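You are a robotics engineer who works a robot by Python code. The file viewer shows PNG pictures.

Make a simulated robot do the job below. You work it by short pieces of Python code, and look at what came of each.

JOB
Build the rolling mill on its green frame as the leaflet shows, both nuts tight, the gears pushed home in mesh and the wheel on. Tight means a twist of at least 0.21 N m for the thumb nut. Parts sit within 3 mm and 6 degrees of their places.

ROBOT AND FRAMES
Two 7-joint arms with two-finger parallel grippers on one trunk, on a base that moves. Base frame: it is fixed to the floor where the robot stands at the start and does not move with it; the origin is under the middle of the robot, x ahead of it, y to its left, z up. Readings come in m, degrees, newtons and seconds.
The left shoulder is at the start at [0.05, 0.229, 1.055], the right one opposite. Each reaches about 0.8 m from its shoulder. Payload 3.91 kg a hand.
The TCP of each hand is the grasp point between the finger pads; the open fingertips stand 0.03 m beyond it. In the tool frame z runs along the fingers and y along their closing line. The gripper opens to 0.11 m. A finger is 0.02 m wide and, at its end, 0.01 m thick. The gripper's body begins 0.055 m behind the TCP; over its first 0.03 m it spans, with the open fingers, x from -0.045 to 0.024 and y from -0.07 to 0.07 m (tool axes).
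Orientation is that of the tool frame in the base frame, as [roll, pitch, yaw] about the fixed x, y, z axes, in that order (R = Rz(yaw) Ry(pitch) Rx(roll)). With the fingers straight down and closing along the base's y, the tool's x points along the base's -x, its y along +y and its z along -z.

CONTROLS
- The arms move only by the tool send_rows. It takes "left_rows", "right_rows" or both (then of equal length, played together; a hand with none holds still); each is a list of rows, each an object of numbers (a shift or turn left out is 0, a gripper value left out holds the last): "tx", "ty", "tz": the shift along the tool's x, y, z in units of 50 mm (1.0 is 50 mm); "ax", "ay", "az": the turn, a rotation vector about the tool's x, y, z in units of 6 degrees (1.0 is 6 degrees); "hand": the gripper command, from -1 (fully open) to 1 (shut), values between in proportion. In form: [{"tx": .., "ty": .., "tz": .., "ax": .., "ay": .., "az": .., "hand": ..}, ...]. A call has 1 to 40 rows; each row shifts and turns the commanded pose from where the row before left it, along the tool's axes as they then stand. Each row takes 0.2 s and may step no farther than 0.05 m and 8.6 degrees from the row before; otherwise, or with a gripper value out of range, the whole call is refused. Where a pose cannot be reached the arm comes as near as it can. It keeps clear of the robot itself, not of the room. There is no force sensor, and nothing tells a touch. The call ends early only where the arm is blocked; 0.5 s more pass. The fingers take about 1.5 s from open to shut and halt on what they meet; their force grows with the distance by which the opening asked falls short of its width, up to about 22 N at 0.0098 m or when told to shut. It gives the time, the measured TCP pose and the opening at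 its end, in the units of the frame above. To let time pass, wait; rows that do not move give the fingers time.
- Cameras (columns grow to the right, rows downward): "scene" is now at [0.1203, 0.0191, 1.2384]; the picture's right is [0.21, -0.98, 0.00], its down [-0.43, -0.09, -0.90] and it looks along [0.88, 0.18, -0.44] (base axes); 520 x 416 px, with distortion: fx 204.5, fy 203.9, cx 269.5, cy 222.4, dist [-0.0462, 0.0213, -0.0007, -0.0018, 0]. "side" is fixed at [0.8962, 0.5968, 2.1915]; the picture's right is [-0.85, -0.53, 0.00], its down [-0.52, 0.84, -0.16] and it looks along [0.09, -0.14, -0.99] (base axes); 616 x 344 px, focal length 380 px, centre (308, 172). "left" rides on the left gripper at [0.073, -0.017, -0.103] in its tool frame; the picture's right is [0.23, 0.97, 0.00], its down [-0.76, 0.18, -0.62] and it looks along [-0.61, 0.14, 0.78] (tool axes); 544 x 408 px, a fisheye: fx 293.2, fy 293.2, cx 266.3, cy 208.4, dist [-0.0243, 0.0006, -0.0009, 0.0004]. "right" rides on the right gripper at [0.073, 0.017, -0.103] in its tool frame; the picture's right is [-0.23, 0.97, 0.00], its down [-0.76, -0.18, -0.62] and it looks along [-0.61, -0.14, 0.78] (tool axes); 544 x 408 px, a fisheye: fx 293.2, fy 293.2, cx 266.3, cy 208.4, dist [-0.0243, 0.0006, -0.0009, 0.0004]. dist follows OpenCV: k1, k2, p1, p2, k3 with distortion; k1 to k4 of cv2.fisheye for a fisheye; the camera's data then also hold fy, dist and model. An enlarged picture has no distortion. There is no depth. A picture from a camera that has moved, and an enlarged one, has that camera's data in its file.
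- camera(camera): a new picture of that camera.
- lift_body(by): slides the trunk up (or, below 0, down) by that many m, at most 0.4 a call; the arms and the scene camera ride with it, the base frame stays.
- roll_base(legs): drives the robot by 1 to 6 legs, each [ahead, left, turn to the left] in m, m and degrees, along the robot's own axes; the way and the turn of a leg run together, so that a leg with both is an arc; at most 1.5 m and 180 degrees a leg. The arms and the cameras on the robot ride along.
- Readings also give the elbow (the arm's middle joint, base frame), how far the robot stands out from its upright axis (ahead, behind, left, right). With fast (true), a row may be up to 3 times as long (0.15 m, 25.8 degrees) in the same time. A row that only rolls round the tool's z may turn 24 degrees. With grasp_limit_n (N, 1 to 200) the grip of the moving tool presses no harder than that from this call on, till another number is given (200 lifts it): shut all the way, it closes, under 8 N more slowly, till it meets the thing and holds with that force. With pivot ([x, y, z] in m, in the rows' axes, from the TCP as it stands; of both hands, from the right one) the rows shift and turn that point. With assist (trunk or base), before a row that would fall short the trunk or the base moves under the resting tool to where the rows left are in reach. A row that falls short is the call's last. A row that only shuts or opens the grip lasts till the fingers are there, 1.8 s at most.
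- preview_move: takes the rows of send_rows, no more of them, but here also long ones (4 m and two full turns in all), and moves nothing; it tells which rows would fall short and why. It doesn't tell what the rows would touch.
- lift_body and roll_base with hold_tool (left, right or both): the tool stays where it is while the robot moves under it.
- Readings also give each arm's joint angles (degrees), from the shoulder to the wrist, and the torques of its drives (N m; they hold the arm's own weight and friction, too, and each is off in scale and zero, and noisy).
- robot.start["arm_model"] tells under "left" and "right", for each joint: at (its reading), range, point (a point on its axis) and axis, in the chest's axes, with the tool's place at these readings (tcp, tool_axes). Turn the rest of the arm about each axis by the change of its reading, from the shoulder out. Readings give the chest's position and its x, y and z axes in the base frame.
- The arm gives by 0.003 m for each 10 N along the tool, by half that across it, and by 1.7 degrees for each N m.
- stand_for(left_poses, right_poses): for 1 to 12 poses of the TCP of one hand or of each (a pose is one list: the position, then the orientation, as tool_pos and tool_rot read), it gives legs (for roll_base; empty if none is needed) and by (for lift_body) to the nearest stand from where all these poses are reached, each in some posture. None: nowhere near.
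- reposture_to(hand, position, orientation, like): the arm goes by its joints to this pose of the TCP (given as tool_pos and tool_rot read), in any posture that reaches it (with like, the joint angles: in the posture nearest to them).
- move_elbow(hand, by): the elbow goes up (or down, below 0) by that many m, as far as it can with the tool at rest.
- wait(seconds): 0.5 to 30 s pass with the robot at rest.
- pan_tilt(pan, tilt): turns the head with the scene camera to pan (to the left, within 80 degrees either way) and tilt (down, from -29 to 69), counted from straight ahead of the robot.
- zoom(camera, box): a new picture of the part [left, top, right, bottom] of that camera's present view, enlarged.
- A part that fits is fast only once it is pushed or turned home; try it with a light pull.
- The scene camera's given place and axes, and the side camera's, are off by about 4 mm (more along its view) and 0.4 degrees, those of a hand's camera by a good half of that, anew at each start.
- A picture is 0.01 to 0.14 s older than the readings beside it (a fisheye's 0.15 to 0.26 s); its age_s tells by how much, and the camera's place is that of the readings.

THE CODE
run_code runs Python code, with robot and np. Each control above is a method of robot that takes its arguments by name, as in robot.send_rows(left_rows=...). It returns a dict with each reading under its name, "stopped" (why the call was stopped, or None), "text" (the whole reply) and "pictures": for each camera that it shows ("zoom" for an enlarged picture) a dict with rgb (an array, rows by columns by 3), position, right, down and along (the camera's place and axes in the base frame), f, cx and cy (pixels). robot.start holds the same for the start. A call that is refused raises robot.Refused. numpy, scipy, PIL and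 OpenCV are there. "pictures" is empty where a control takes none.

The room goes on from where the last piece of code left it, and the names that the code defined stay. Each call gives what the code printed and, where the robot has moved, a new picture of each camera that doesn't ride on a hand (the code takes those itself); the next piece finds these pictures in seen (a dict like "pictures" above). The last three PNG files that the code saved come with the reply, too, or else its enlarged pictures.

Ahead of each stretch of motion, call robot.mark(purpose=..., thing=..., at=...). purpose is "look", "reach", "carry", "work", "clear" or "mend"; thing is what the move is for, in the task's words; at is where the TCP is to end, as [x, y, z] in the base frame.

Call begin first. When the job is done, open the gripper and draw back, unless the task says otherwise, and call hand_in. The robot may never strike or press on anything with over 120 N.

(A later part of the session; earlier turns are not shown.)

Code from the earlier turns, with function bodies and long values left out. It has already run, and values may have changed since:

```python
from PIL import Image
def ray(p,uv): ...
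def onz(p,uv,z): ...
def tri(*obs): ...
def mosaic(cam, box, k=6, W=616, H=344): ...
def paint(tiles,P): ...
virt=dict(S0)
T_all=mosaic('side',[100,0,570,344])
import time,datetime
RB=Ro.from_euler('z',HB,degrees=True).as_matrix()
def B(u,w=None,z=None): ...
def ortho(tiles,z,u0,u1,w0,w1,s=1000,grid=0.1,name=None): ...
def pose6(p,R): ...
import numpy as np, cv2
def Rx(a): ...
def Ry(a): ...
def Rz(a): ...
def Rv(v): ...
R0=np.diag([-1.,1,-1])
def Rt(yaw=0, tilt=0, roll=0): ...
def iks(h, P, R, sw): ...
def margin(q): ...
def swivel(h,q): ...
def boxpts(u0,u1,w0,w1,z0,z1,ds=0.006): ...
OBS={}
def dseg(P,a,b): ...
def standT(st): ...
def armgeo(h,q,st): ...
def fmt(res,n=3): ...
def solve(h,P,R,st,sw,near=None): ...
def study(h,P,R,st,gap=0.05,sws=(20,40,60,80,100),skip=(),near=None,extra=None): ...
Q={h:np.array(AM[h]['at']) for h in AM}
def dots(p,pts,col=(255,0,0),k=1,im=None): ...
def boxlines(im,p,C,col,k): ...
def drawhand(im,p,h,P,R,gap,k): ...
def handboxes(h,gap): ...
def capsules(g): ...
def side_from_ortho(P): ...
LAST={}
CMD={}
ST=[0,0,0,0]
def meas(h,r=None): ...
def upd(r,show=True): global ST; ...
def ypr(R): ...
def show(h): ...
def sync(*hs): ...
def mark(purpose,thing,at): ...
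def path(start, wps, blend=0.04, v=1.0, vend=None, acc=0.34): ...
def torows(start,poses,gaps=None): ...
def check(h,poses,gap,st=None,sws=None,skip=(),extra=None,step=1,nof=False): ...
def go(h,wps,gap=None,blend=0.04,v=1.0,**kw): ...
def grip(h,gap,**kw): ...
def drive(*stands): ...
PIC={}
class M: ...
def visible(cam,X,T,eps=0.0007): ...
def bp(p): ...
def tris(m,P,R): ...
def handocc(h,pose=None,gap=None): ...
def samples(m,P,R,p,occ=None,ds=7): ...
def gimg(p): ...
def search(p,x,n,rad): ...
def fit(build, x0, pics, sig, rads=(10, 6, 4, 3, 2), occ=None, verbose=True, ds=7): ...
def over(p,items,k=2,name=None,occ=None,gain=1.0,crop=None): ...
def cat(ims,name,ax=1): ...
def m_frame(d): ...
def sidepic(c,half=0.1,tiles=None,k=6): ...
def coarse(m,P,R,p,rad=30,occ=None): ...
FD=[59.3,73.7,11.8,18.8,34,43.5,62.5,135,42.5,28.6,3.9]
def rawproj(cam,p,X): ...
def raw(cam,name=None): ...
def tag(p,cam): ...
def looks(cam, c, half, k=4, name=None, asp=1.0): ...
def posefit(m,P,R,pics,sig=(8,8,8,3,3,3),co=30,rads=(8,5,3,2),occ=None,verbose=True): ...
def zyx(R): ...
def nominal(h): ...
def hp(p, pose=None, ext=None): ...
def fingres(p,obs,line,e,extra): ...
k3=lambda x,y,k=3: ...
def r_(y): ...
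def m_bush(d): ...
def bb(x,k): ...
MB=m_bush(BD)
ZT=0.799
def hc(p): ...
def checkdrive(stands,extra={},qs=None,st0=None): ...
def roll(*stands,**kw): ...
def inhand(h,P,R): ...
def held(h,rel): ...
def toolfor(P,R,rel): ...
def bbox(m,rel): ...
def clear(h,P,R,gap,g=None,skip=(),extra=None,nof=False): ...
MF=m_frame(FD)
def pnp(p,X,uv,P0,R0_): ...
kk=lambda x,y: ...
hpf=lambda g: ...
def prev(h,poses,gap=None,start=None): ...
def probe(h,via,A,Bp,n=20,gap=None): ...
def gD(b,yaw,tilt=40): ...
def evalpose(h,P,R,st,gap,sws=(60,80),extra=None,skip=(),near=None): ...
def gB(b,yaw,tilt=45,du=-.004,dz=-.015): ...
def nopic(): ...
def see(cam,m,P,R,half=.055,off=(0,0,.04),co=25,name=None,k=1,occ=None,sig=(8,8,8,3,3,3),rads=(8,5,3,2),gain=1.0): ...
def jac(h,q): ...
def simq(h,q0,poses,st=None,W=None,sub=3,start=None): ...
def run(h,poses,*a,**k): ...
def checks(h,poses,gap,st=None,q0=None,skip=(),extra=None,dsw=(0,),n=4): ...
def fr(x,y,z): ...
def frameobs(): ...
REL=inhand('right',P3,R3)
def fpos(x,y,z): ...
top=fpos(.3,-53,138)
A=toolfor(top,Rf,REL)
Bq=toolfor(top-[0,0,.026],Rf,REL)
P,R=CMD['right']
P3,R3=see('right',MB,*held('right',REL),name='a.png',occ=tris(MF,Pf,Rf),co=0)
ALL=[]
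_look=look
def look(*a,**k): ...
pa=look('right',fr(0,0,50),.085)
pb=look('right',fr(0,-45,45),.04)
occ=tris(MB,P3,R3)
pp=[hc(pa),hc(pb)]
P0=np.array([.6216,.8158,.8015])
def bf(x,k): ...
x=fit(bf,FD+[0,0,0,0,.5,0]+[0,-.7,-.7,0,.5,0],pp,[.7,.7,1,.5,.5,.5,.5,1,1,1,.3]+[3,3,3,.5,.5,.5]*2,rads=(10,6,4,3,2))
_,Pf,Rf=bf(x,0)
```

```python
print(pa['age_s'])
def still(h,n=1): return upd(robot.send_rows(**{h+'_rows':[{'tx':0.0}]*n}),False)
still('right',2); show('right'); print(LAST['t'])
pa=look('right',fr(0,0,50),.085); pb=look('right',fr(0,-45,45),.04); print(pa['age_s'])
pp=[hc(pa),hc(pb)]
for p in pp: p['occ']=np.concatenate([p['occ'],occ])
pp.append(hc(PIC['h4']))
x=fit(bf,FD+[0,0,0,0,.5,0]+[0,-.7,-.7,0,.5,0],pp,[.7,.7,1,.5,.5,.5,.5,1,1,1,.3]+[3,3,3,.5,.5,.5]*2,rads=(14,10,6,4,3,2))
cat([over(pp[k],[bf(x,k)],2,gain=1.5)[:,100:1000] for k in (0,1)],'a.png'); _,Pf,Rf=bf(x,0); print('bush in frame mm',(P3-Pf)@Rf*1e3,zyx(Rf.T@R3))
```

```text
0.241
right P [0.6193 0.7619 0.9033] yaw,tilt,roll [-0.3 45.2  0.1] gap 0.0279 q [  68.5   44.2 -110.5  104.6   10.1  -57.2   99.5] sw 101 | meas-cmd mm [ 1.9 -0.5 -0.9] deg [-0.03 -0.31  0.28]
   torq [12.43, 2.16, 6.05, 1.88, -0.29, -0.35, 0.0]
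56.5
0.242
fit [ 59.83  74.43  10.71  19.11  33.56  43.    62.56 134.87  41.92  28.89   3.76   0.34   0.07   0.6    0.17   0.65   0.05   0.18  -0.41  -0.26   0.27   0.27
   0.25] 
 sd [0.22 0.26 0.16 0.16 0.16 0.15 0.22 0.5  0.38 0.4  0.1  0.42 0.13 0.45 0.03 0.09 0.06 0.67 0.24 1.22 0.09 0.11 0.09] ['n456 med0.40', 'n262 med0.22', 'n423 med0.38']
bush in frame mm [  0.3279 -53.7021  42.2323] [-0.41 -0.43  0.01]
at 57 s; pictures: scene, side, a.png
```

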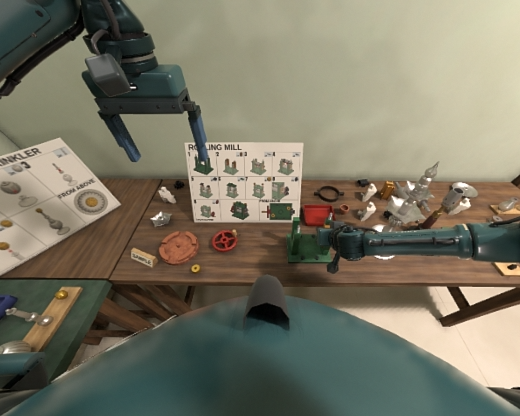

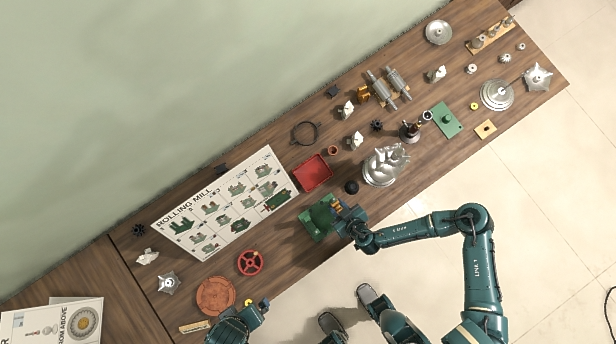

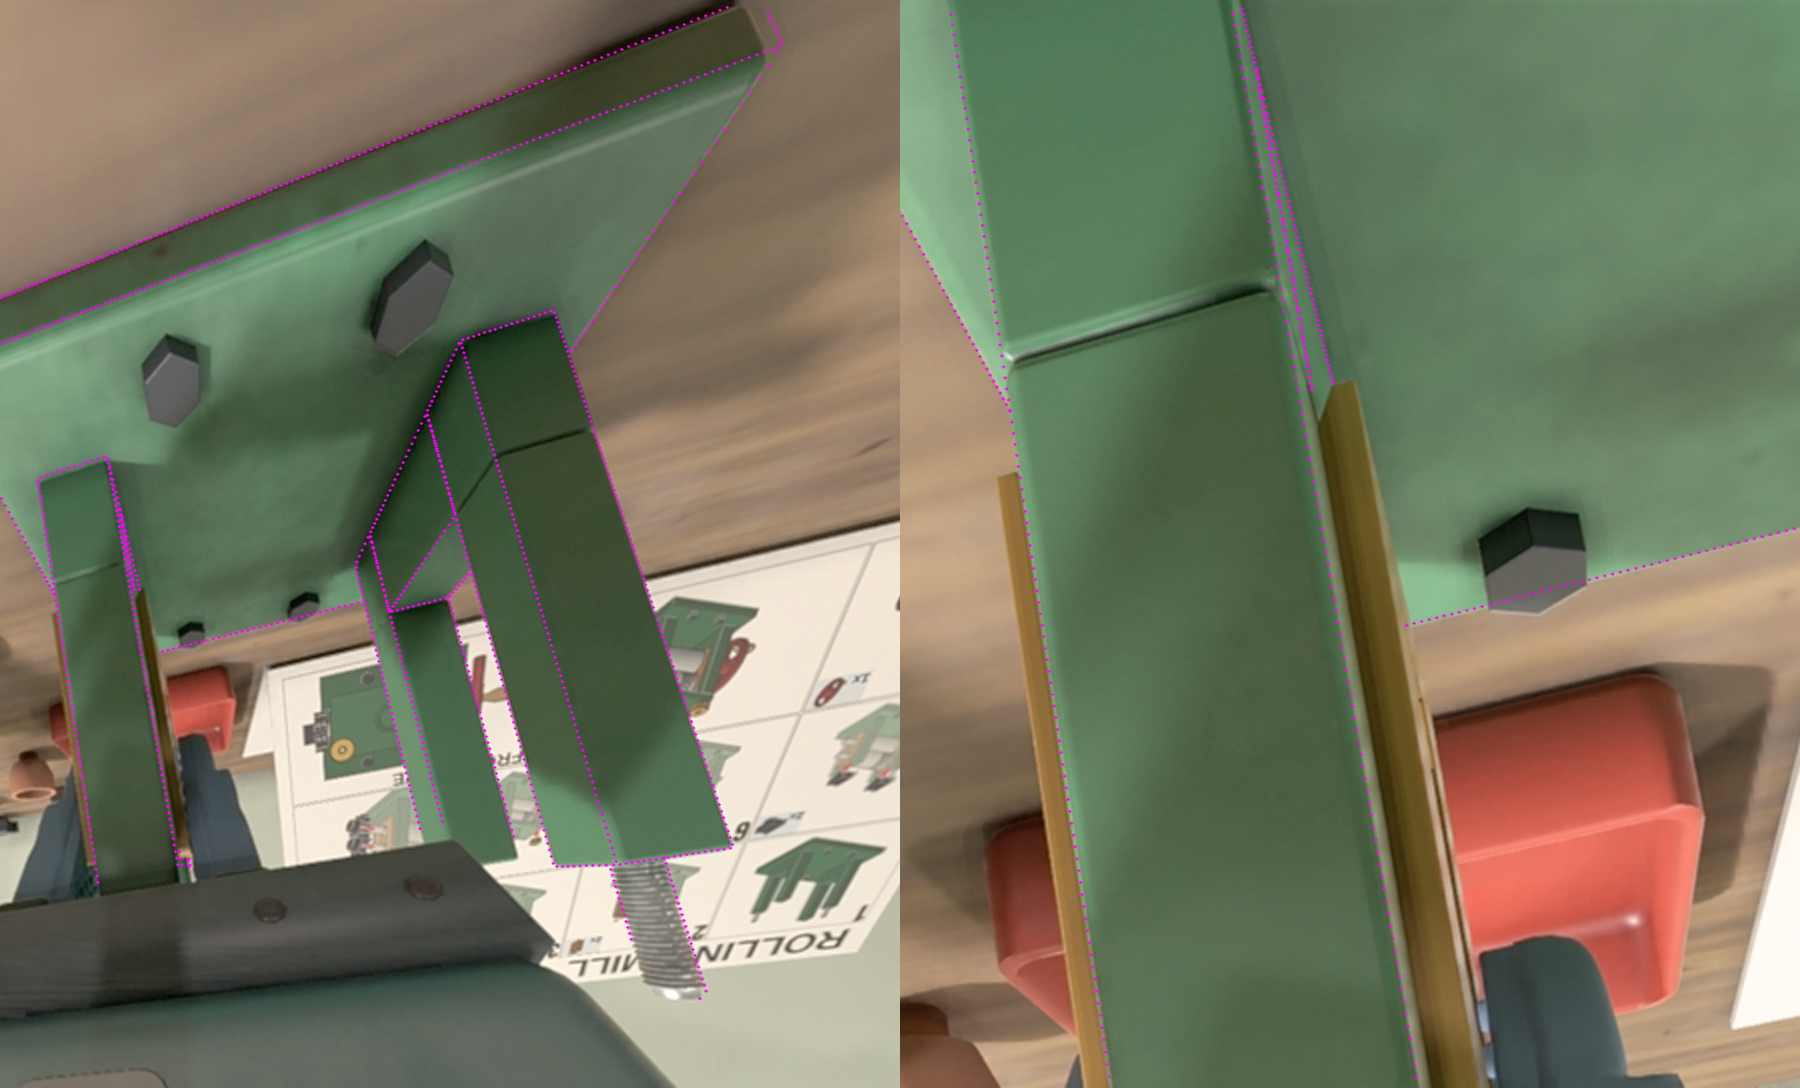

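```python
FD=[59.5,74.2,11.2,19.0,33.7,43.2,62.6,135,42.2,28.8,3.85]; MF=m_frame(FD)
mark('clear','bronze bush',CMD['right'][0]-CMD['right'][1][:,2]*.08)
grip('right',.046)
def swscan(h,P,R,st,gap=.05,skip=('frame','table'),extra=None,near=None,parts=('upper','elbow','fore','wrist','flange')):
    s=''
    for sw in range(0,171,15):
        q=solve(h,np.array(P),R,st,sw,near)
        if q is None: return 'out of reach'
        c=min(d for d,k,o in clear(h,np.array(P),R,gap,armgeo(h,q,st),skip,extra) if k in parts)
        s+='%d:(%d,%d) '%(sw,margin(q),c*1000)
    return s+' q4=%d'%q[3]
keys={'bushA':((.885,.44,.87),Rt(-10.7,20)),'roll1':((.875,.36,.84),Rt(0,15)),'roll2':((.87,.295,.84),Rt(0,15)),'blockA':((.96,.505,.85),Rt(8,35)),'cap':((.645,.23,.84),Rt(0,0)),'nutA':((.625,.115,.83),Rt(0,0)),'gearA':((.78,.452,.83),Rt(0,0)),
 'over':((.82,.54,1.10),Rt(0,15)),'left':((.615,.868,.915),Rt(0,20)),'mid90':((.62,.815,.87),Rt(90,15)),'right':((.62,.762,.95),Rt(0,0))}
for st in [(.30,.68,1.283),(.30,.76,1.283)]:
    print(st)
    for n,(P,R) in keys.items(): print(' ',n,swscan('right',P,R,st))
```

```text
right P [0.6169 0.7613 0.9031] yaw,tilt,roll [-0.3 45.2  0.1] gap 0.0460 q [  68.3   44.3 -110.5  104.6    9.8  -57.    99.6] sw 101 | meas-cmd mm [-0.5 -1.1 -1.1] deg [-0.03 -0.31  0.28]
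   torq [12.56, 1.84, 6.81, 1.62, -0.68, -0.11, 0.01]
(0.3, 0.68, 1.283)
  bushA 0:(22,8) 15:(31,7) 30:(38,-7) 45:(41,-10) 60:(46,1) 75:(51,15) 90:(56,31) 105:(39,47) 120:(22,61) 135:(6,73) 150:(-7,82) 165:(-20,88)  q4=68
  roll1 0:(28,-40) 15:(36,-38) 30:(41,-33) 45:(45,-22) 60:(50,-7) 75:(56,7) 90:(57,19) 105:(44,30) 120:(26,38) 135:(9,45) 150:(-5,51) 165:(-19,55)  q4=59
  roll2 0:(33,-28) 15:(40,-12) 30:(42,1) 45:(46,15) 60:(51,27) 75:(52,38) 90:(52,47) 105:(48,55) 120:(29,60) 135:(11,64) 150:(-4,65) 165:(-19,65)  q4=54
  blockA 0:(20,-11) 15:(26,3) 30:(31,17) 45:(36,9) 60:(39,7) 75:(41,14) 90:(42,28) 105:(38,43) 120:(23,53) 135:(8,53) 150:(-5,53) 165:(-19,53)  q4=47
  cap 0:(11,72) 15:(12,71) 30:(16,71) 45:(22,71) 60:(29,72) 75:(37,72) 90:(47,73) 105:(50,74) 120:(33,75) 135:(0,75) 150:(-19,75) 165:(-31,73)  q4=93
  nutA 0:(17,52) 15:(18,50) 30:(21,49) 45:(26,48) 60:(33,48) 75:(40,48) 90:(48,47) 105:(57,48) 120:(65,48) 135:(15,47) 150:(-12,48) 165:(-28,48)  q4=75
  gearA 0:(17,0) 15:(18,10) 30:(21,-5) 45:(26,-21) 60:(32,-24) 75:(40,-15) 90:(48,-1) 105:(38,12) 120:(20,25) 135:(5,37) 150:(-8,47) 165:(-20,55)  q4=76
  over 0:(-10,-21) 15:(-9,8) 30:(-5,48) 45:(1,64) 60:(10,96) 75:(21,112) 90:(31,120) 105:(39,120) 120:(22,120) 135:(8,120) 150:(-3,120) 165:(-14,120)  q4=98
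  left 0:(-3,98) 15:(0,61) 30:(3,21) 45:(4,-3) 60:(4,-3) 75:(2,-6) 90:(0,0) 105:(-3,26) 120:(-8,69) 135:(-15,115) 150:(-21,160) 165:(-29,199)  q4=77
  mid90 0:(8,65) 15:(14,38) 30:(19,18) 45:(22,-15) 60:(23,-27) 75:(22,-32) 90:(19,-38) 105:(15,-19) 120:(9,22) 135:(1,60) 150:(-6,95) 165:(-15,119)  q4=85
  right 0:(-5,69) 15:(-3,35) 30:(1,0) 45:(8,-15) 60:(16,-26) 75:(24,-33) 90:(22,-12) 105:(19,27) 120:(13,64) 135:(7,98) 150:(0,125) 165:(-9,134)  q4=96
(0.3, 0.76, 1.283)
  bushA 0:(27,-16) 15:(35,0) 30:(40,16) 45:(43,7) 60:(48,8) 75:(54,19) 90:(61,34) 105:(42,48) 120:(24,61) 135:(7,73) 150:(-7,83) 165:(-21,85)  q4=66
  roll1 0:(34,-18) 15:(41,-28) 30:(44,-28) 45:(47,-20) 60:(48,-13) 75:(48,-2) 90:(48,8) 105:(48,19) 120:(30,28) 135:(12,37) 150:(-7,44) 165:(-18,49)  q4=50
  roll2 0:(37,-21) 15:(37,-19) 30:(37,-13) 45:(37,-4) 60:(37,5) 75:(37,15) 90:(37,24) 105:(37,32) 120:(35,39) 135:(2,43) 150:(0,46) 165:(-15,47)  q4=39
  blockA 0:(25,-34) 15:(31,-23) 30:(37,-13) 45:(42,0) 60:(45,13) 75:(45,25) 90:(45,35) 105:(42,44) 120:(26,50) 135:(10,53) 150:(-4,49) 165:(-18,36)  q4=47
  cap 0:(14,67) 15:(16,72) 30:(19,71) 45:(24,71) 60:(31,71) 75:(39,71) 90:(47,71) 105:(57,72) 120:(48,72) 135:(6,72) 150:(-16,71) 165:(-30,71)  q4=80
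  nutA 0:(25,53) 15:(26,52) 30:(28,51) 45:(32,50) 60:(37,49) 75:(43,49) 90:(49,48) 105:(50,48) 120:(50,48) 135:(21,49) 150:(5,50) 165:(-14,51)  q4=52
  gearA 0:(18,-12) 15:(19,-1) 30:(22,14) 45:(27,2) 60:(33,-6) 75:(40,-6) 90:(49,1) 105:(43,14) 120:(23,27) 135:(6,39) 150:(-8,49) 165:(-21,56)  q4=74
  over 0:(-11,-39) 15:(-9,-11) 30:(-4,28) 45:(2,57) 60:(12,81) 75:(22,100) 90:(34,115) 105:(35,120) 120:(16,120) 135:(1,120) 150:(-11,120) 165:(-22,120)  q4=100
  left 0:(8,117) 15:(10,64) 30:(10,26) 45:(13,-17) 60:(18,-22) 75:(17,-22) 90:(14,-5) 105:(9,36) 120:(3,90) 135:(-3,145) 150:(-12,194) 165:(-20,199)  q4=96
  mid90 0:(17,83) 15:(20,54) 30:(25,28) 45:(32,2) 60:(38,-28) 75:(37,-26) 90:(34,-37) 105:(24,-14) 120:(13,31) 135:(4,74) 150:(-3,113) 165:(-11,121)  q4=99
  right 0:(-9,90) 15:(-7,51) 30:(-2,17) 45:(5,-12) 60:(14,-16) 75:(25,-30) 90:(34,-13) 105:(30,30) 120:(20,72) 135:(11,108) 150:(3,134) 165:(-2,134)  q4=109
at 57 s; pictures: scene, side
```

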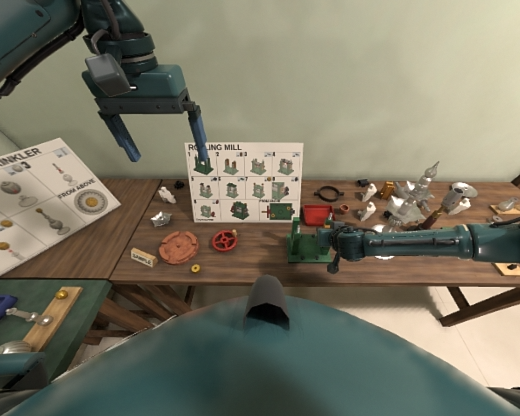

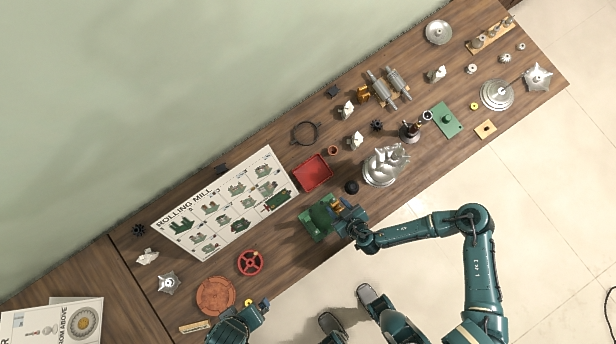

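```python
pA=bp(PIC['s2_leafR']); pB_=bp(PIC['s1_frame'])
print('strut foot',onz(pA,(229,218),.801),onz(pB_,k3(1185,348),.801),tri((pA,(229,218)),(pB_,k3(1185,348))))
print('sheet corner',onz(pA,(316,212),.801),onz(pB_,k3(1362,410),.801)); print('leaf bottom',onz(pA,(238,376),.801),'top',tri((pA,(163,17)),(bp(dict(virt)),(739,56))))
def onw(p,uv,w):
    d=ray(p,uv); return p['position']+d*(w-p['position'][1])/d[1]
ws=onz(pA,(229,218),.801)[1]; print('strut edge',onw(pA,(205,198),ws),onw(pB_,k3(1122,190),onz(pB_,k3(1185,348),.801)[1]))
a=ortho(T_all,0.835,0.93,1.04,0.96,1.07,s=7000,grid=0.01); b=ortho(T_all,0.835,0.93,1.04,0.45,0.56,s=7000,grid=0.01)
g=lambda im:(255*(im/255)**.55).astype('uint8'); cat([g(a),g(b)],'a.png')
p1=look('right',(.985,.51,.82),.04); p2=look('scene',(.985,.51,.82),.04); p3=bp(PIC['s2_bushA'])
cat([over(p1,[],2,gain=1.8,crop=(120,120,420,420)),over(p3,[],6,gain=1.8,crop=(80,80,200,180))],'b.png')
look('left',(.95,1.0,.85),.25,'c.png');
```

```text
strut foot [0.9294 0.9244 0.801 ] [0.928  0.9286 0.801 ] (array([0.9226, 0.9204, 0.8068]), [array([-1.5,  1.3]), array([ 1.6, -0.5])])
sheet corner [0.9389 0.8397 0.801 ] [0.9308 0.8439 0.801 ]
leaf bottom [0.7485 0.8427 0.801 ] top (array([0.8914, 0.834 , 1.0668]), [array([-0.4,  0.3]), array([ 0.1, -0.7])])
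strut edge [0.919  0.9244 0.8417] [0.9048 0.9286 0.877 ]
at 57 s; pictures: a.png, b.png, c.png
```

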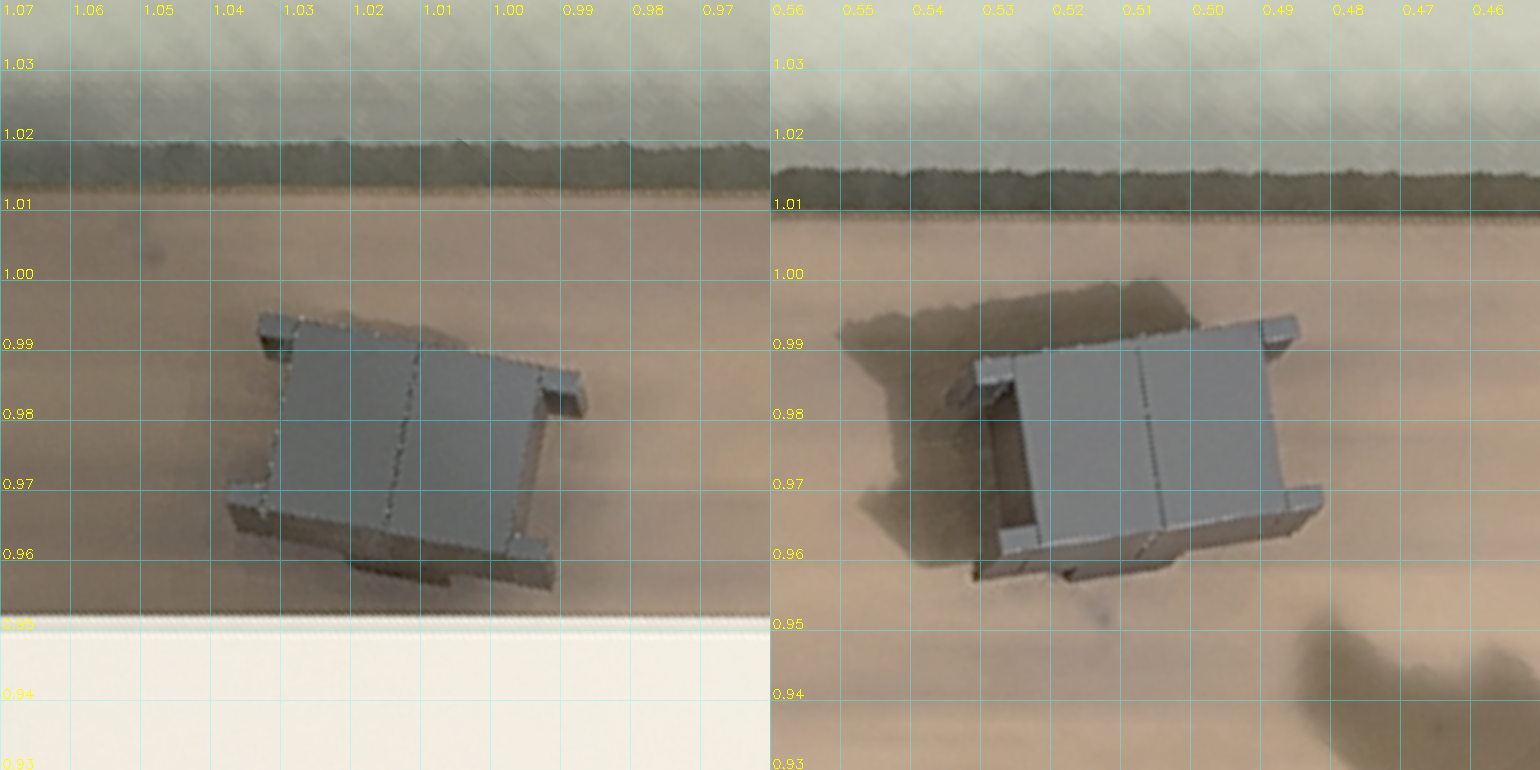

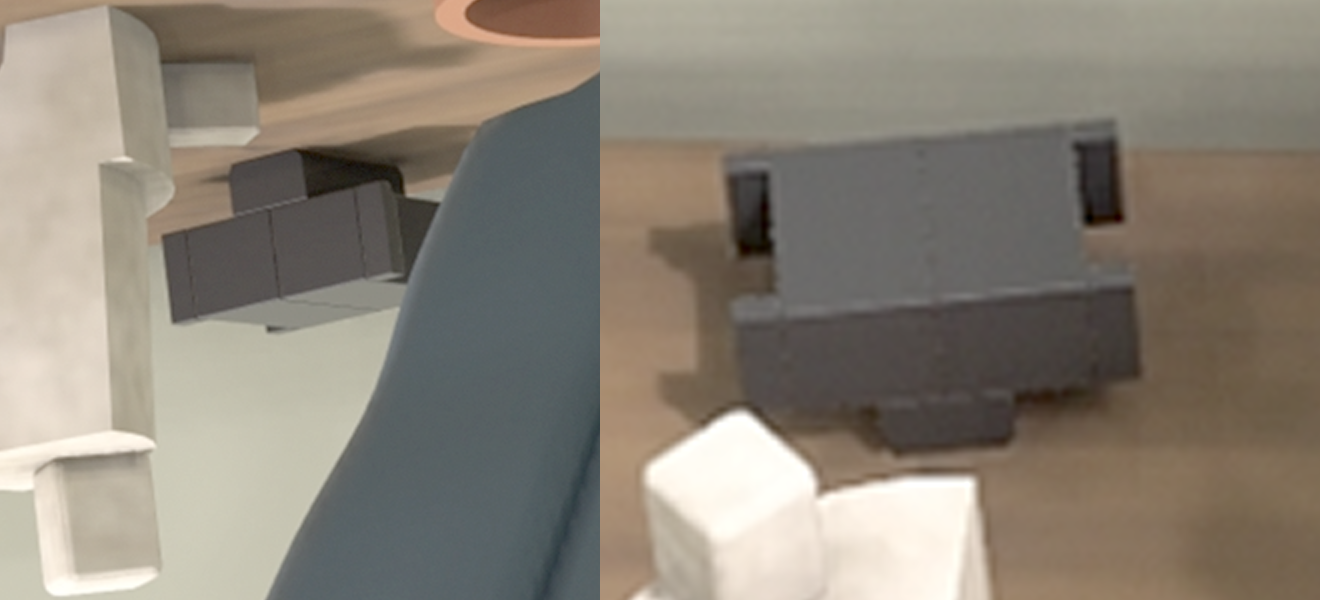

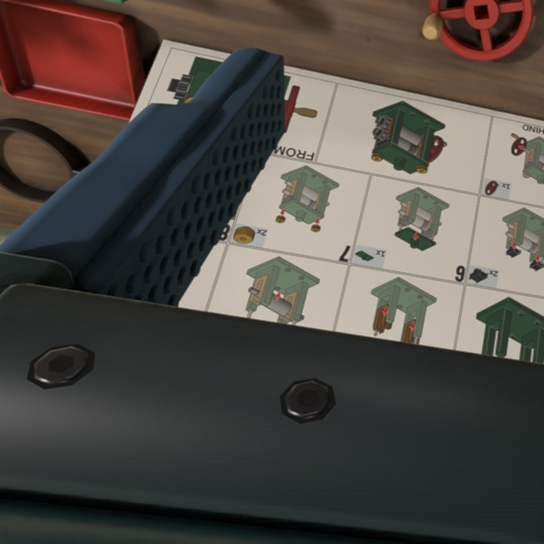

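```python
UWALL=1.040
t_,w_=np.meshgrid(np.linspace(0,1,45),np.linspace(.836,1.262,60)); OBS['leaflet']=np.stack([.746+.152*t_.ravel(),w_.ravel(),ZT+.262*t_.ravel()],1)
t_,w_=np.meshgrid(np.linspace(0,1,32),np.linspace(.924,1.175,36)); OBS['strut']=np.stack([.932-.063*t_.ravel(),w_.ravel(),ZT+.21*t_.ravel()],1)
OBS['rolls']=np.vstack([boxpts(.835,.92,.272,.385,ZT,.853,.008),boxpts(.783,.972,.35,.372,.82,.843,.008),boxpts(.783,.945,.283,.303,.82,.843,.008)])
OBS['bushA']=boxpts(.872,.926,.42,.456,ZT,.873)
def capsules(g):
    z=g['R'][:,2]; f=(g['W']-g['E']); f/=np.linalg.norm(f)
    return {'sh':(g['S'],g['S']+1e-4,.08),'upper':(g['S'],g['E'],.046),'elbow':(g['E']-g['a4']*.022,g['E']+g['a4']*.022,.048),'fore':(g['E'],g['W']-f*.03,.041),
            'wrist':(g['W']-g['a6']*.016,g['W']+g['a6']*.016,.041),'flange':(g['W'],g['W']+z*.06,.039)}
def hullu(st):
    C=np.array([[.155,.205],[.155,-.205],[-.2,.205],[-.2,-.205]])@Rz(st[3])[:2,:2].T; return st[0]+C[:,0].max()
from scipy.optimize import differential_evolution
def bestq(h,P,R,st,sw):
    Rs,ts=standT(st); S=[q for q in iks(h,Rs.T@(P-ts),Rs.T@R,sw) if q[5]<0]
    return max(S,key=margin) if S else None
def score(h,P,R,st,sw,gap,skip=(),det=False,extra=None):
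    q=bestq(h,P,R,st,sw)
    if q is None:
        Rs,ts=standT(st); return -.2-np.linalg.norm(P-R[:,2]*.19-ts-Rs@[.05,.229*(1 if h=='left' else -1),0])
    res=[r for r in clear(h,P,R,gap,armgeo(h,q,st),skip,extra) if not(r[1] in('f+','f-','f+u','f-u','part') and r[2]=='table')]
    arm=('sh','upper','elbow','fore'); c=min(d-(.015 if k in arm else 0) for d,k,o in res)
    if det: print('  q',np.round(q).astype(int),'hull',round(hullu(st),3),fmt(res,5))
    return min(c,(min(margin(q),q[3]-15)-5)/500,.48-hullu(st))
def blockgrip(b,yaw,side,tilt,lean):
    # b: centre of block's body; yaw: of the closing axis; tool leans about its x axis by lean
    R=Rz(yaw+side)@Rx(lean)@Ry(-tilt)@R0; return b-R[:,2]*.018,R
bkB=np.array([.9835,1.016,ZT+.019]); bkA=np.array([.985,.511,ZT+.019])
def searchB(h,side,b,yaw,seed=0):
    def f(x):
        P,R=blockgrip(b,yaw,side,x[4],x[5]); return -score(h,P,R,x[[0,1,3,2]][[0,1,2,3]]*1 if False else (x[0],x[1],x[2],x[3]),x[6],.042 if abs(side)==90 else .06)
    r=differential_evolution(f,[(.15,.33),(.4,1.6),(.95,1.283),(-100,100),(-72,72),(-14,14),(0,150)],popsize=8,maxiter=45,seed=seed,tol=0,polish=False)
    x=r.x; P,R=blockgrip(b,yaw,side,x[4],x[5]); print(h,side,'score %.3f'%-r.fun,np.round(x,3)); score(h,P,R,tuple(x[:4]),x[6],.042 if abs(side)==90 else .06,det=True); return x
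t0=time.time()
for h,side in (('right',90),('right',-90),('left',90),('left',-90)):
    searchB(h,side,bkB,-10.3); print(time.time()-t0)
```

```text
right 90 score 0.004 [ 0.269  0.697  1.004 89.472 43.123  2.393 96.186]
  q [ 88 114 -95  83 116 -45 -32] hull 0.476 body/strut 4, body/wall 4, fore/leaflet 21, cam/table 32, upper/frame 33
38.56489706039429
right -90 score 0.004 [  0.253   0.667   0.989  90.654 -42.956  -2.372  92.883]
  q [ 90 110 -93  75 114 -49 148] hull 0.46 body/strut 4, body/wall 4, fore/leaflet 20, upper/lamp 21, upper/frame 38
73.36120653152466
left 90 score -0.001 [  0.27    1.444   0.976 -90.544 -44.213 -13.867  79.759]
  q [ 130  101 -122   68  104  -54  127] hull 0.477 body/wall -1, body/strut 10, fore/leaflet 14, elbow/stone4 23, mot/table 33
101.63761591911316
left -90 score -0.001 [  0.268   1.493   0.978 -92.054  44.34   13.856  69.923]
  q [ -3  79  20  59  96 -59 -53] hull 0.481 body/wall -1, body/strut 10, fore/leaflet 15, elbow/stone4 17, cam/table 20
130.85000562667847
at 57 s; pictures: none, as the robot has not moved
```

```python
keys={'bushA':((.887,.44,.88),Rt(-10.7,15)),'roll1':((.878,.362,.84),Rt(0,15)),'roll2':((.875,.297,.84),Rt(0,15)),'cap':((.645,.23,.84),Rt(0,0)),'nutA':((.625,.115,.83),Rt(0,0)),
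 'over':((.82,.54,1.10),Rt(0,15)),'left':((.607,.868,.925),Rt(0,15)),'mid90':((.62,.815,.87),Rt(90,15)),'cap90':((.62,.815,.96),Rt(90,0)),'right':((.62,.762,.95),Rt(0,0))}
armparts=('sh','upper','elbow','fore','wrist','flange')
def armclear(h,q,st,names=('lamp','torch','rod','leaflet')):
    g=armgeo(h,q,st); return min(dseg(OBS[n][::3],a,b).min()-r for n in names for a,b,r in capsules(g).values())
def standscore(st,det=False):
    tot=[]
    for n,(P,R) in keys.items():
        best=(-9,0,0,0)
        for sw in (95,105,115,125,135):
            q=solve('right',np.array(P),R,st,sw,np.array([70,20,-100,80,60,-60,40]))
            if q is None: break
            c=armclear('right',q,st); m=min(margin(q),q[3]-25); best=max(best,(min(c,m/300),sw,c,m))
        tot.append(best[0])
        if det: print('  ',n,'sw %d c %.0f m %.0f'%(best[1],best[2]*1e3,best[3]))
    return min(tot)+.15*np.mean(np.minimum(tot,.08))
res=[]
for hd in (-10,0,10,20,30):
  for w in (.62,.68,.74,.80):
    st=[0,w,1.283,hd]; st[0]=.455-hullu(st); res.append((standscore(st),st))
res.sort(key=lambda x:-x[0]); 
for r_ in res[:6]: print(round(r_[0],3),np.round(r_[1],3))
standscore(res[0][1],True); standscore([.30,.74,1.283,0],True)
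```

```text
0.044 [ 0.267  0.74   1.283 10.   ]
0.038 [ 0.267  0.68   1.283 10.   ]
0.033 [0.3   0.74  1.283 0.   ]
0.028 [ 0.218  0.68   1.283 30.   ]
0.026 [ 0.218  0.62   1.283 30.   ]
0.013 [ 0.218  0.74   1.283 30.   ]
   bushA sw 115 c 74 m 33
   roll1 sw 135 c 41 m 15
   roll2 sw 135 c 48 m 18
   cap sw 125 c 72 m 58
   nutA sw 135 c 57 m 32
   over sw 95 c 125 m 38
   left sw 115 c 81 m 15
   mid90 sw 125 c 51 m 11
   cap90 sw 115 c 86 m 26
   right sw 115 c 65 m 23
   bushA sw 115 c 73 m 30
   roll1 sw 135 c 41 m 12
   roll2 sw 135 c 49 m 16
   cap sw 125 c 72 m 28
   nutA sw 135 c 56 m 30
   over sw 95 c 125 m 37
   left sw 105 c 41 m 7
   mid90 sw 125 c 48 m 11
   cap90 sw 115 c 83 m 17
   right sw 115 c 63 m 25
at 57 s; pictures: none, as the robot has not moved
```

```python
S2=[.267,.74,1.283,10]
def rel2b(st,p,R): Rs,ts=standT(st); return Rs@np.array([p[0],p[1],0])+[st[0],st[1],p[2]],Rs@R
P,R=CMD['right']
tr=rel2b(ST,(.50,-.09,1.13),Rt(-10,20))
ps1=path(CMD['right'],[(P-R[:,2]*.06+[0,0,.03],R,.6),(np.array([.585,.80,1.06]),Rt(-3,35)),tr],blend=.05)
q1=checks('right',ps1,.046,skip=('table',))
qL=bestq('left',*rel2b(ST,(.36,.36,1.14),Rt(0,10)),ST,60); print(qL)
checkdrive([(.267,.74,10)],qs={'right':q1,'left':qL})
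tr2=rel2b(S2,(.50,-.09,1.13),Rt(-10,20))
bA=np.array([.901,.441,ZT]); 
def gA(b,yaw,tilt=8,du=-.0155,dz=-.003): return b+Rz(yaw)@[du,0,.0738+dz],Rt(yaw,tilt)
Pg,Rg=gA(bA,-10.7)
ps2=path(tr2,[(np.array([.86,.58,1.11]),Rt(-8,15)),(Pg+[-.01,0,.19],Rg),(Pg+[-.008,0,.065],Rg,.6)],blend=.08)
for sw in (swivel('right',q1),120,130):
    q=solve('right',*tr2,S2,sw,q1); q2=checks('right',ps2+[(Pg,Rg)],.046,st=S2,q0=q,skip=('table','bushA'))
```

```text
rows 10 sw [100 100  99  98  96  95  94  93  93  93  93] margin 20 err 0.0000 qend [ 95  29 -91 102  75 -88  84]
   dsw 0 f-@2/frame 13, f-@0/bell 64, body@0/lamp 110, f+@0/tray 110
[  23.2106   66.5482   -2.0447  126.6392   77.8684 -112.8865   37.346 ]
  drive: r:elbow/lamp 93, r:f+/leaflet 129, r:f+/frame 137, r:f+/strut 191
  rows 15 sw [ 93  92  91  92  94  97  99 102 102] margin 27 err 0.0000 qend [ 68  44 -96  56  83 -57  37]
   dsw 0 f+u@14/stone1 13, f-@14/rolls 23, fore@14/torch 64, cam@14/lamp 82
  rows 15 sw [120 118 116 114 115 118 121 125 125] margin 20 err 0.0000 qend [  81   41 -125   56  104  -46   36]
   dsw 0 f+u@14/stone1 13, f-@14/rolls 23, cam@14/lamp 82, body@14/stone2 83
  rows 15 sw [130 128 125 122 122 126 129 132 132] margin 10 err 0.0000 qend [  84   39 -133   56  111  -43   34]
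   dsw 0 f+u@14/stone1 13, f-@14/rolls 23, cam@14/lamp 82, body@14/stone2 83
at 57 s; pictures: none, as the robot has not moved
```

```python
def repost(h,P,R,like):
    p6=pose6(B(P),RB@R); r=upd(robot.reposture_to(hand=h,position=p6[:3],orientation=p6[3:],like=[float(x) for x in like])); CMD[h]=(np.array(P,float),R); show(h); return r
mark('clear','bronze bush',tr[0]); run('right',ps1)
PL,RL=rel2b(ST,(.40,.36,1.12),Rt(0,5)); qL=bestq('left',PL,RL,ST,70); print(qL)
mark('reach','thumb nut',PL); repost('left',PL,RL,qL)
e0=armgeo('right',Q['right'],ST)['E']; e1=armgeo('right',solve('right',*CMD['right'],ST,122),ST)['E']; print(e0,e1)
mark('reach','bronze bush',Pg); upd(robot.move_elbow(hand='right',by=float(e1[2]-e0[2]))); show('right')
checkdrive([(.267,.74,10)])
look('scene',fr(0,0,70),.09,'a.png');
```

```text
t 59.8 stand [ 0.1125  0.9547  1.284  -0.1   ]
right P [0.6136 0.8638 1.1272] yaw,tilt,roll [-10.1  20.2   0.2] gap 0.0460 q [ 94.2  29.2 -91.  102.3  73.9 -87.9  83.9] sw 92 | meas-cmd mm [ 1.3  0.  -2.8] deg [ 0.15 -0.23  0.07]
   torq [15.33, -0.08, 7.9, -0.68, -0.46, 0.08, 0.06]
[  45.0369   69.6823  -32.0978  115.5677   79.8972 -105.1984   36.2894]
t 65.1 stand [ 0.1135  0.9539  1.2848 -0.1   ]
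left P [0.5135 1.3138 1.1193] yaw,tilt,roll [-0.3  5.1 -0.2] gap 0.1099 q [  45.    69.2  -32.2  115.5   79.6 -105.1   36. ] sw 70 | meas-cmd mm [ 0.3 -0.2 -0.7] deg [-0.2  -0.1  -0.22]
   torq [9.45, 5.61, 5.47, 0.27, -0.01, 0.01, -0.05]
[0.4426 0.5906 1.3045] [0.4255 0.6227 1.416 ]
t 66.5 stand [ 0.112   0.9539  1.2831 -0.1   ]
right P [0.6129 0.864  1.1276] yaw,tilt,roll [-10.3  20.2   0.1] gap 0.0460 q [ 119.5   22.4 -122.3  102.4   92.3  -63.7   86.9] sw 123 | meas-cmd mm [ 0.6  0.2 -2.4] deg [ 0.06 -0.21 -0.17]
   torq [15.33, 0.22, 7.2, -2.85, -0.27, -0.04, -0.04]
  drive: r:f+/leaflet 129, r:f+/frame 135, r:body/lamp 156, r:f+/strut 192
at 67 s; pictures: scene, side, a.png
```

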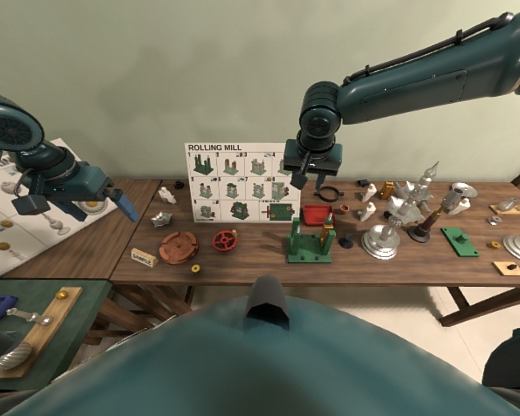

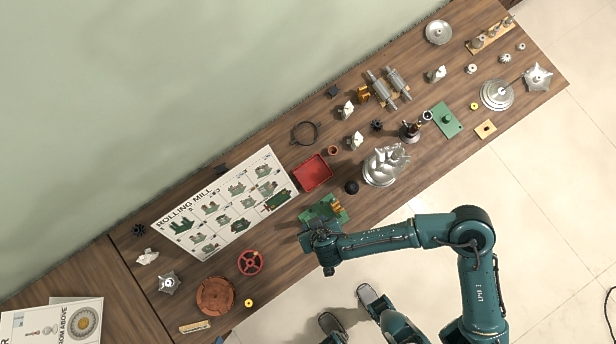

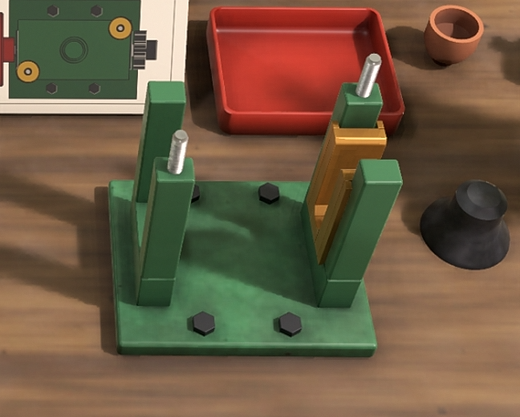

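```python
def leafview(tiles,s0,s1,t0,t1,k=5000):
    O=np.array([.7445,1.2605,ZT+.002]); ex=np.array([-.003,-.4215,0]); ey=np.array([.151,0,.258])
    s,t=np.meshgrid(np.arange(s0,s1,1/(k*.42)),np.arange(t1,t0,-1/(k*.297)))
    return paint(tiles,O+s[...,None]*ex+t[...,None]*ey)
ts=[bp(t) for t in mosaic('scene',[183,140,305,225],k=6,W=520,H=416)]
Image.fromarray(leafview(ts,-.02,1.02,-.03,1.0,k=3600)).save('a.png')
p=look('right',(.775,.91,.85),.075); Image.fromarray(leafview([hc(p)],.55,1.02,-.03,.62,k=5500)).save('b.png')
p=look('right',(.77,1.09,.845),.1); Image.fromarray(leafview([hc(p)],0,.62,-.03,.4,k=5500)).save('c.png')
```

```text
at 67 s; pictures: a.png, b.png, c.png
```

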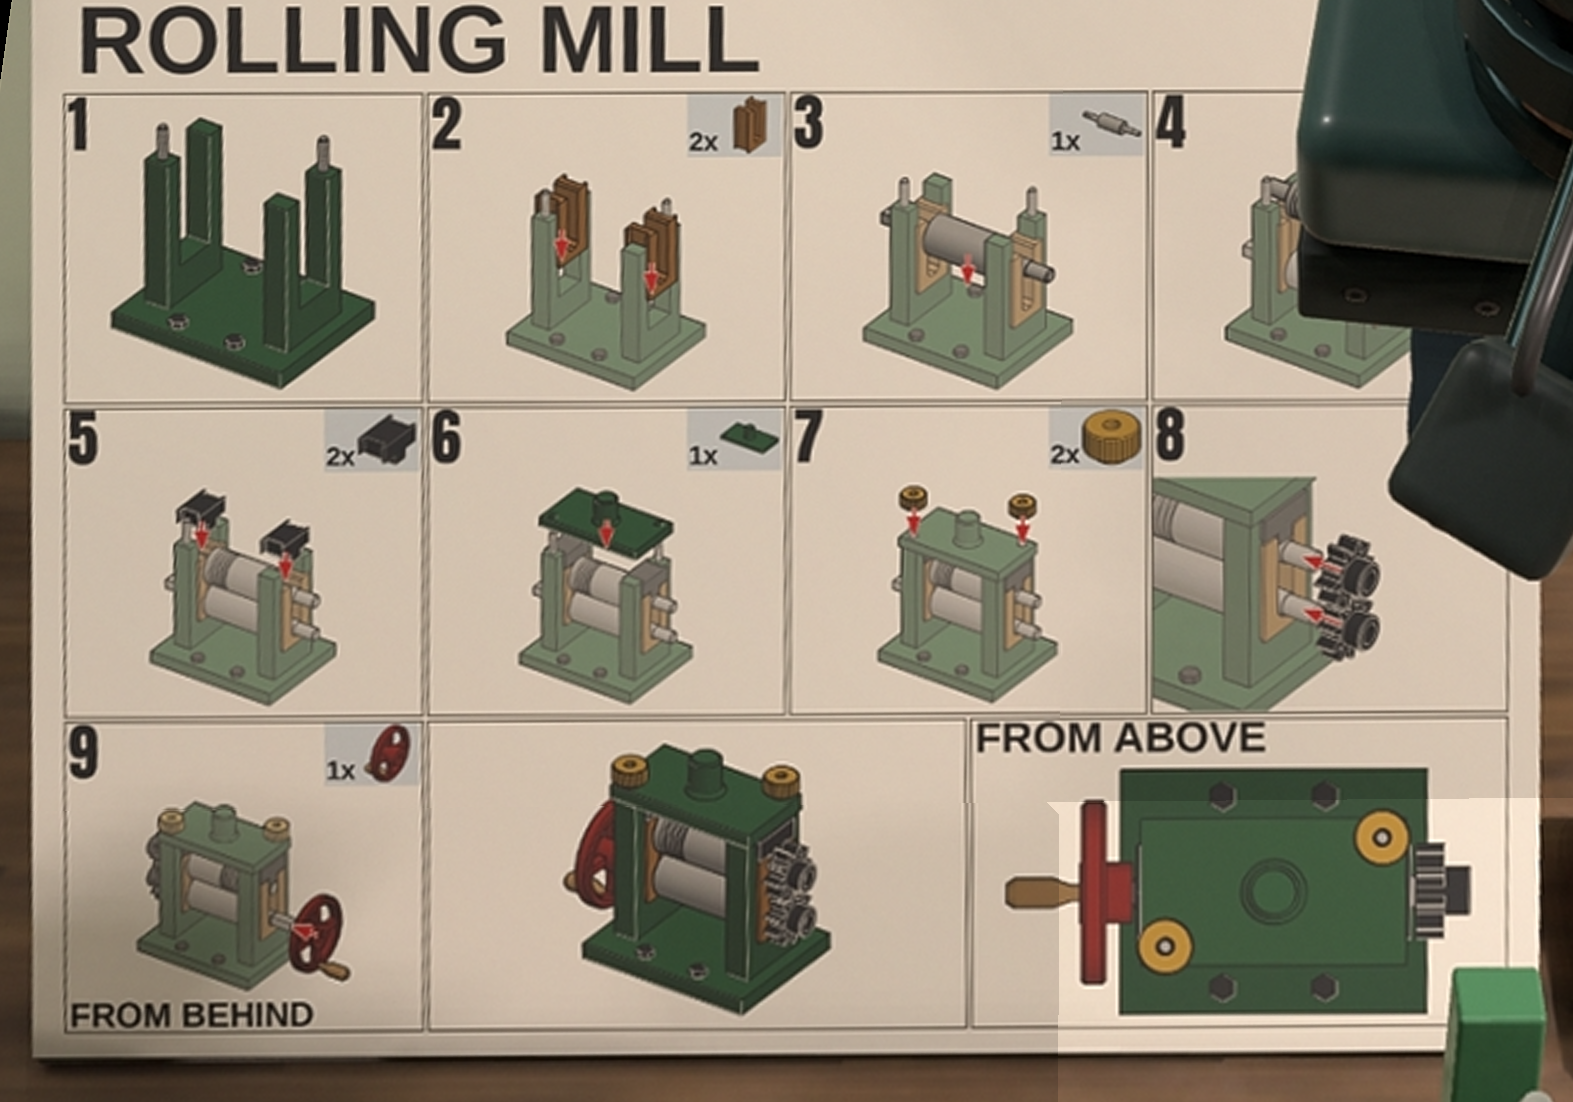

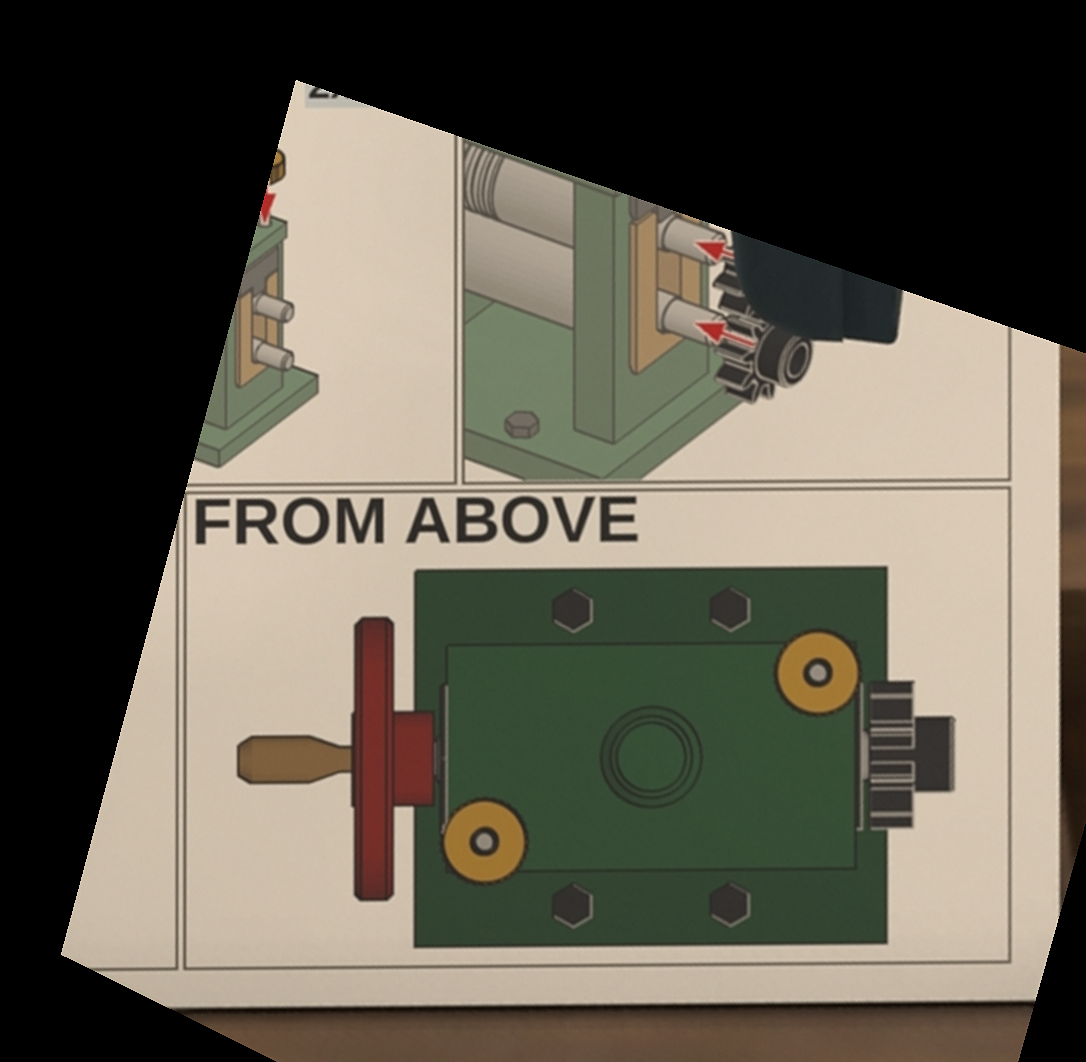

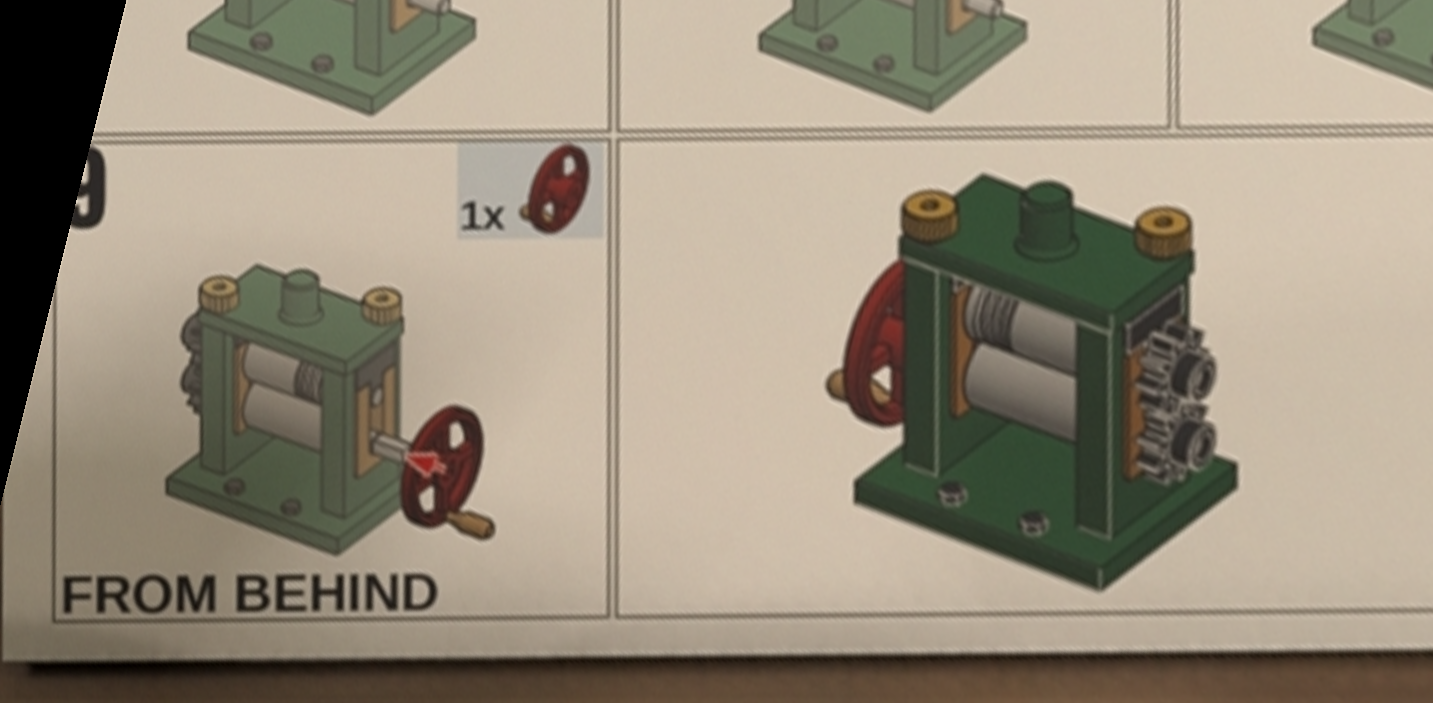

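```python
mark('reach','bronze bush',Pg)
roll((.267,.74,10)); show('right'); show('left')
def gA(b,yaw,tilt=8,du=-.0155,dz=.001): return b+Rz(yaw)@[du,0,.0738+dz],Rt(yaw,tilt)
Pg,Rg=gA(bA,-10.7)
ps2=path(CMD['right'],[(np.array([.86,.58,1.11]),Rt(-8,15)),(Pg+[-.01,0,.19],Rg),(Pg+[-.006,0,.055],Rg,.6)],blend=.08)
q2=checks('right',ps2+[(Pg,Rg)],.046,skip=('table','bushA'),dsw=(0,-15)); print(prev('right',ps2+[(Pg,Rg)]))
```

```text
t 69.3 stand [ 0.2695  0.7409  1.2834 10.4   ]
right P [0.7774 0.7388 1.1285] yaw,tilt,roll [-0.1 20.2  0.1] gap 0.0460 q [ 119.4   22.4 -122.2  102.4   92.3  -63.8   86.9] sw 123 | meas-cmd mm [0. 0. 0.] deg [ 0.09 -0.2  -0.17]
   torq [15.37, -0.34, 6.71, -3.23, -0.38, 0.0, 0.04]
left P [0.5999 1.1656 1.1207] yaw,tilt,roll [ 9.9  5.1 -0.1] gap 0.1099 q [  45.4   69.1  -32.2  115.3   79.7 -105.5   35.9] sw 70 | meas-cmd mm [0. 0. 0.] deg [-0.08 -0.12 -0.21]
   torq [8.45, 5.91, 5.66, 0.87, -0.06, 0.18, -0.04]
  rows 15 sw [123 121 118 116 117 121 124 127 127] margin 16 err 0.0000 qend [  84   41 -129   58  105  -45   36]
   dsw 0 f+u@14/stone1 13, f-@14/rolls 23, cam@14/lamp 82, body@14/stone2 86
   dsw -15 f+u@14/stone1 13, f-@14/rolls 23, fore@14/torch 78, cam@14/lamp 82
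every row is in reach
at 69 s; pictures: scene, side
```

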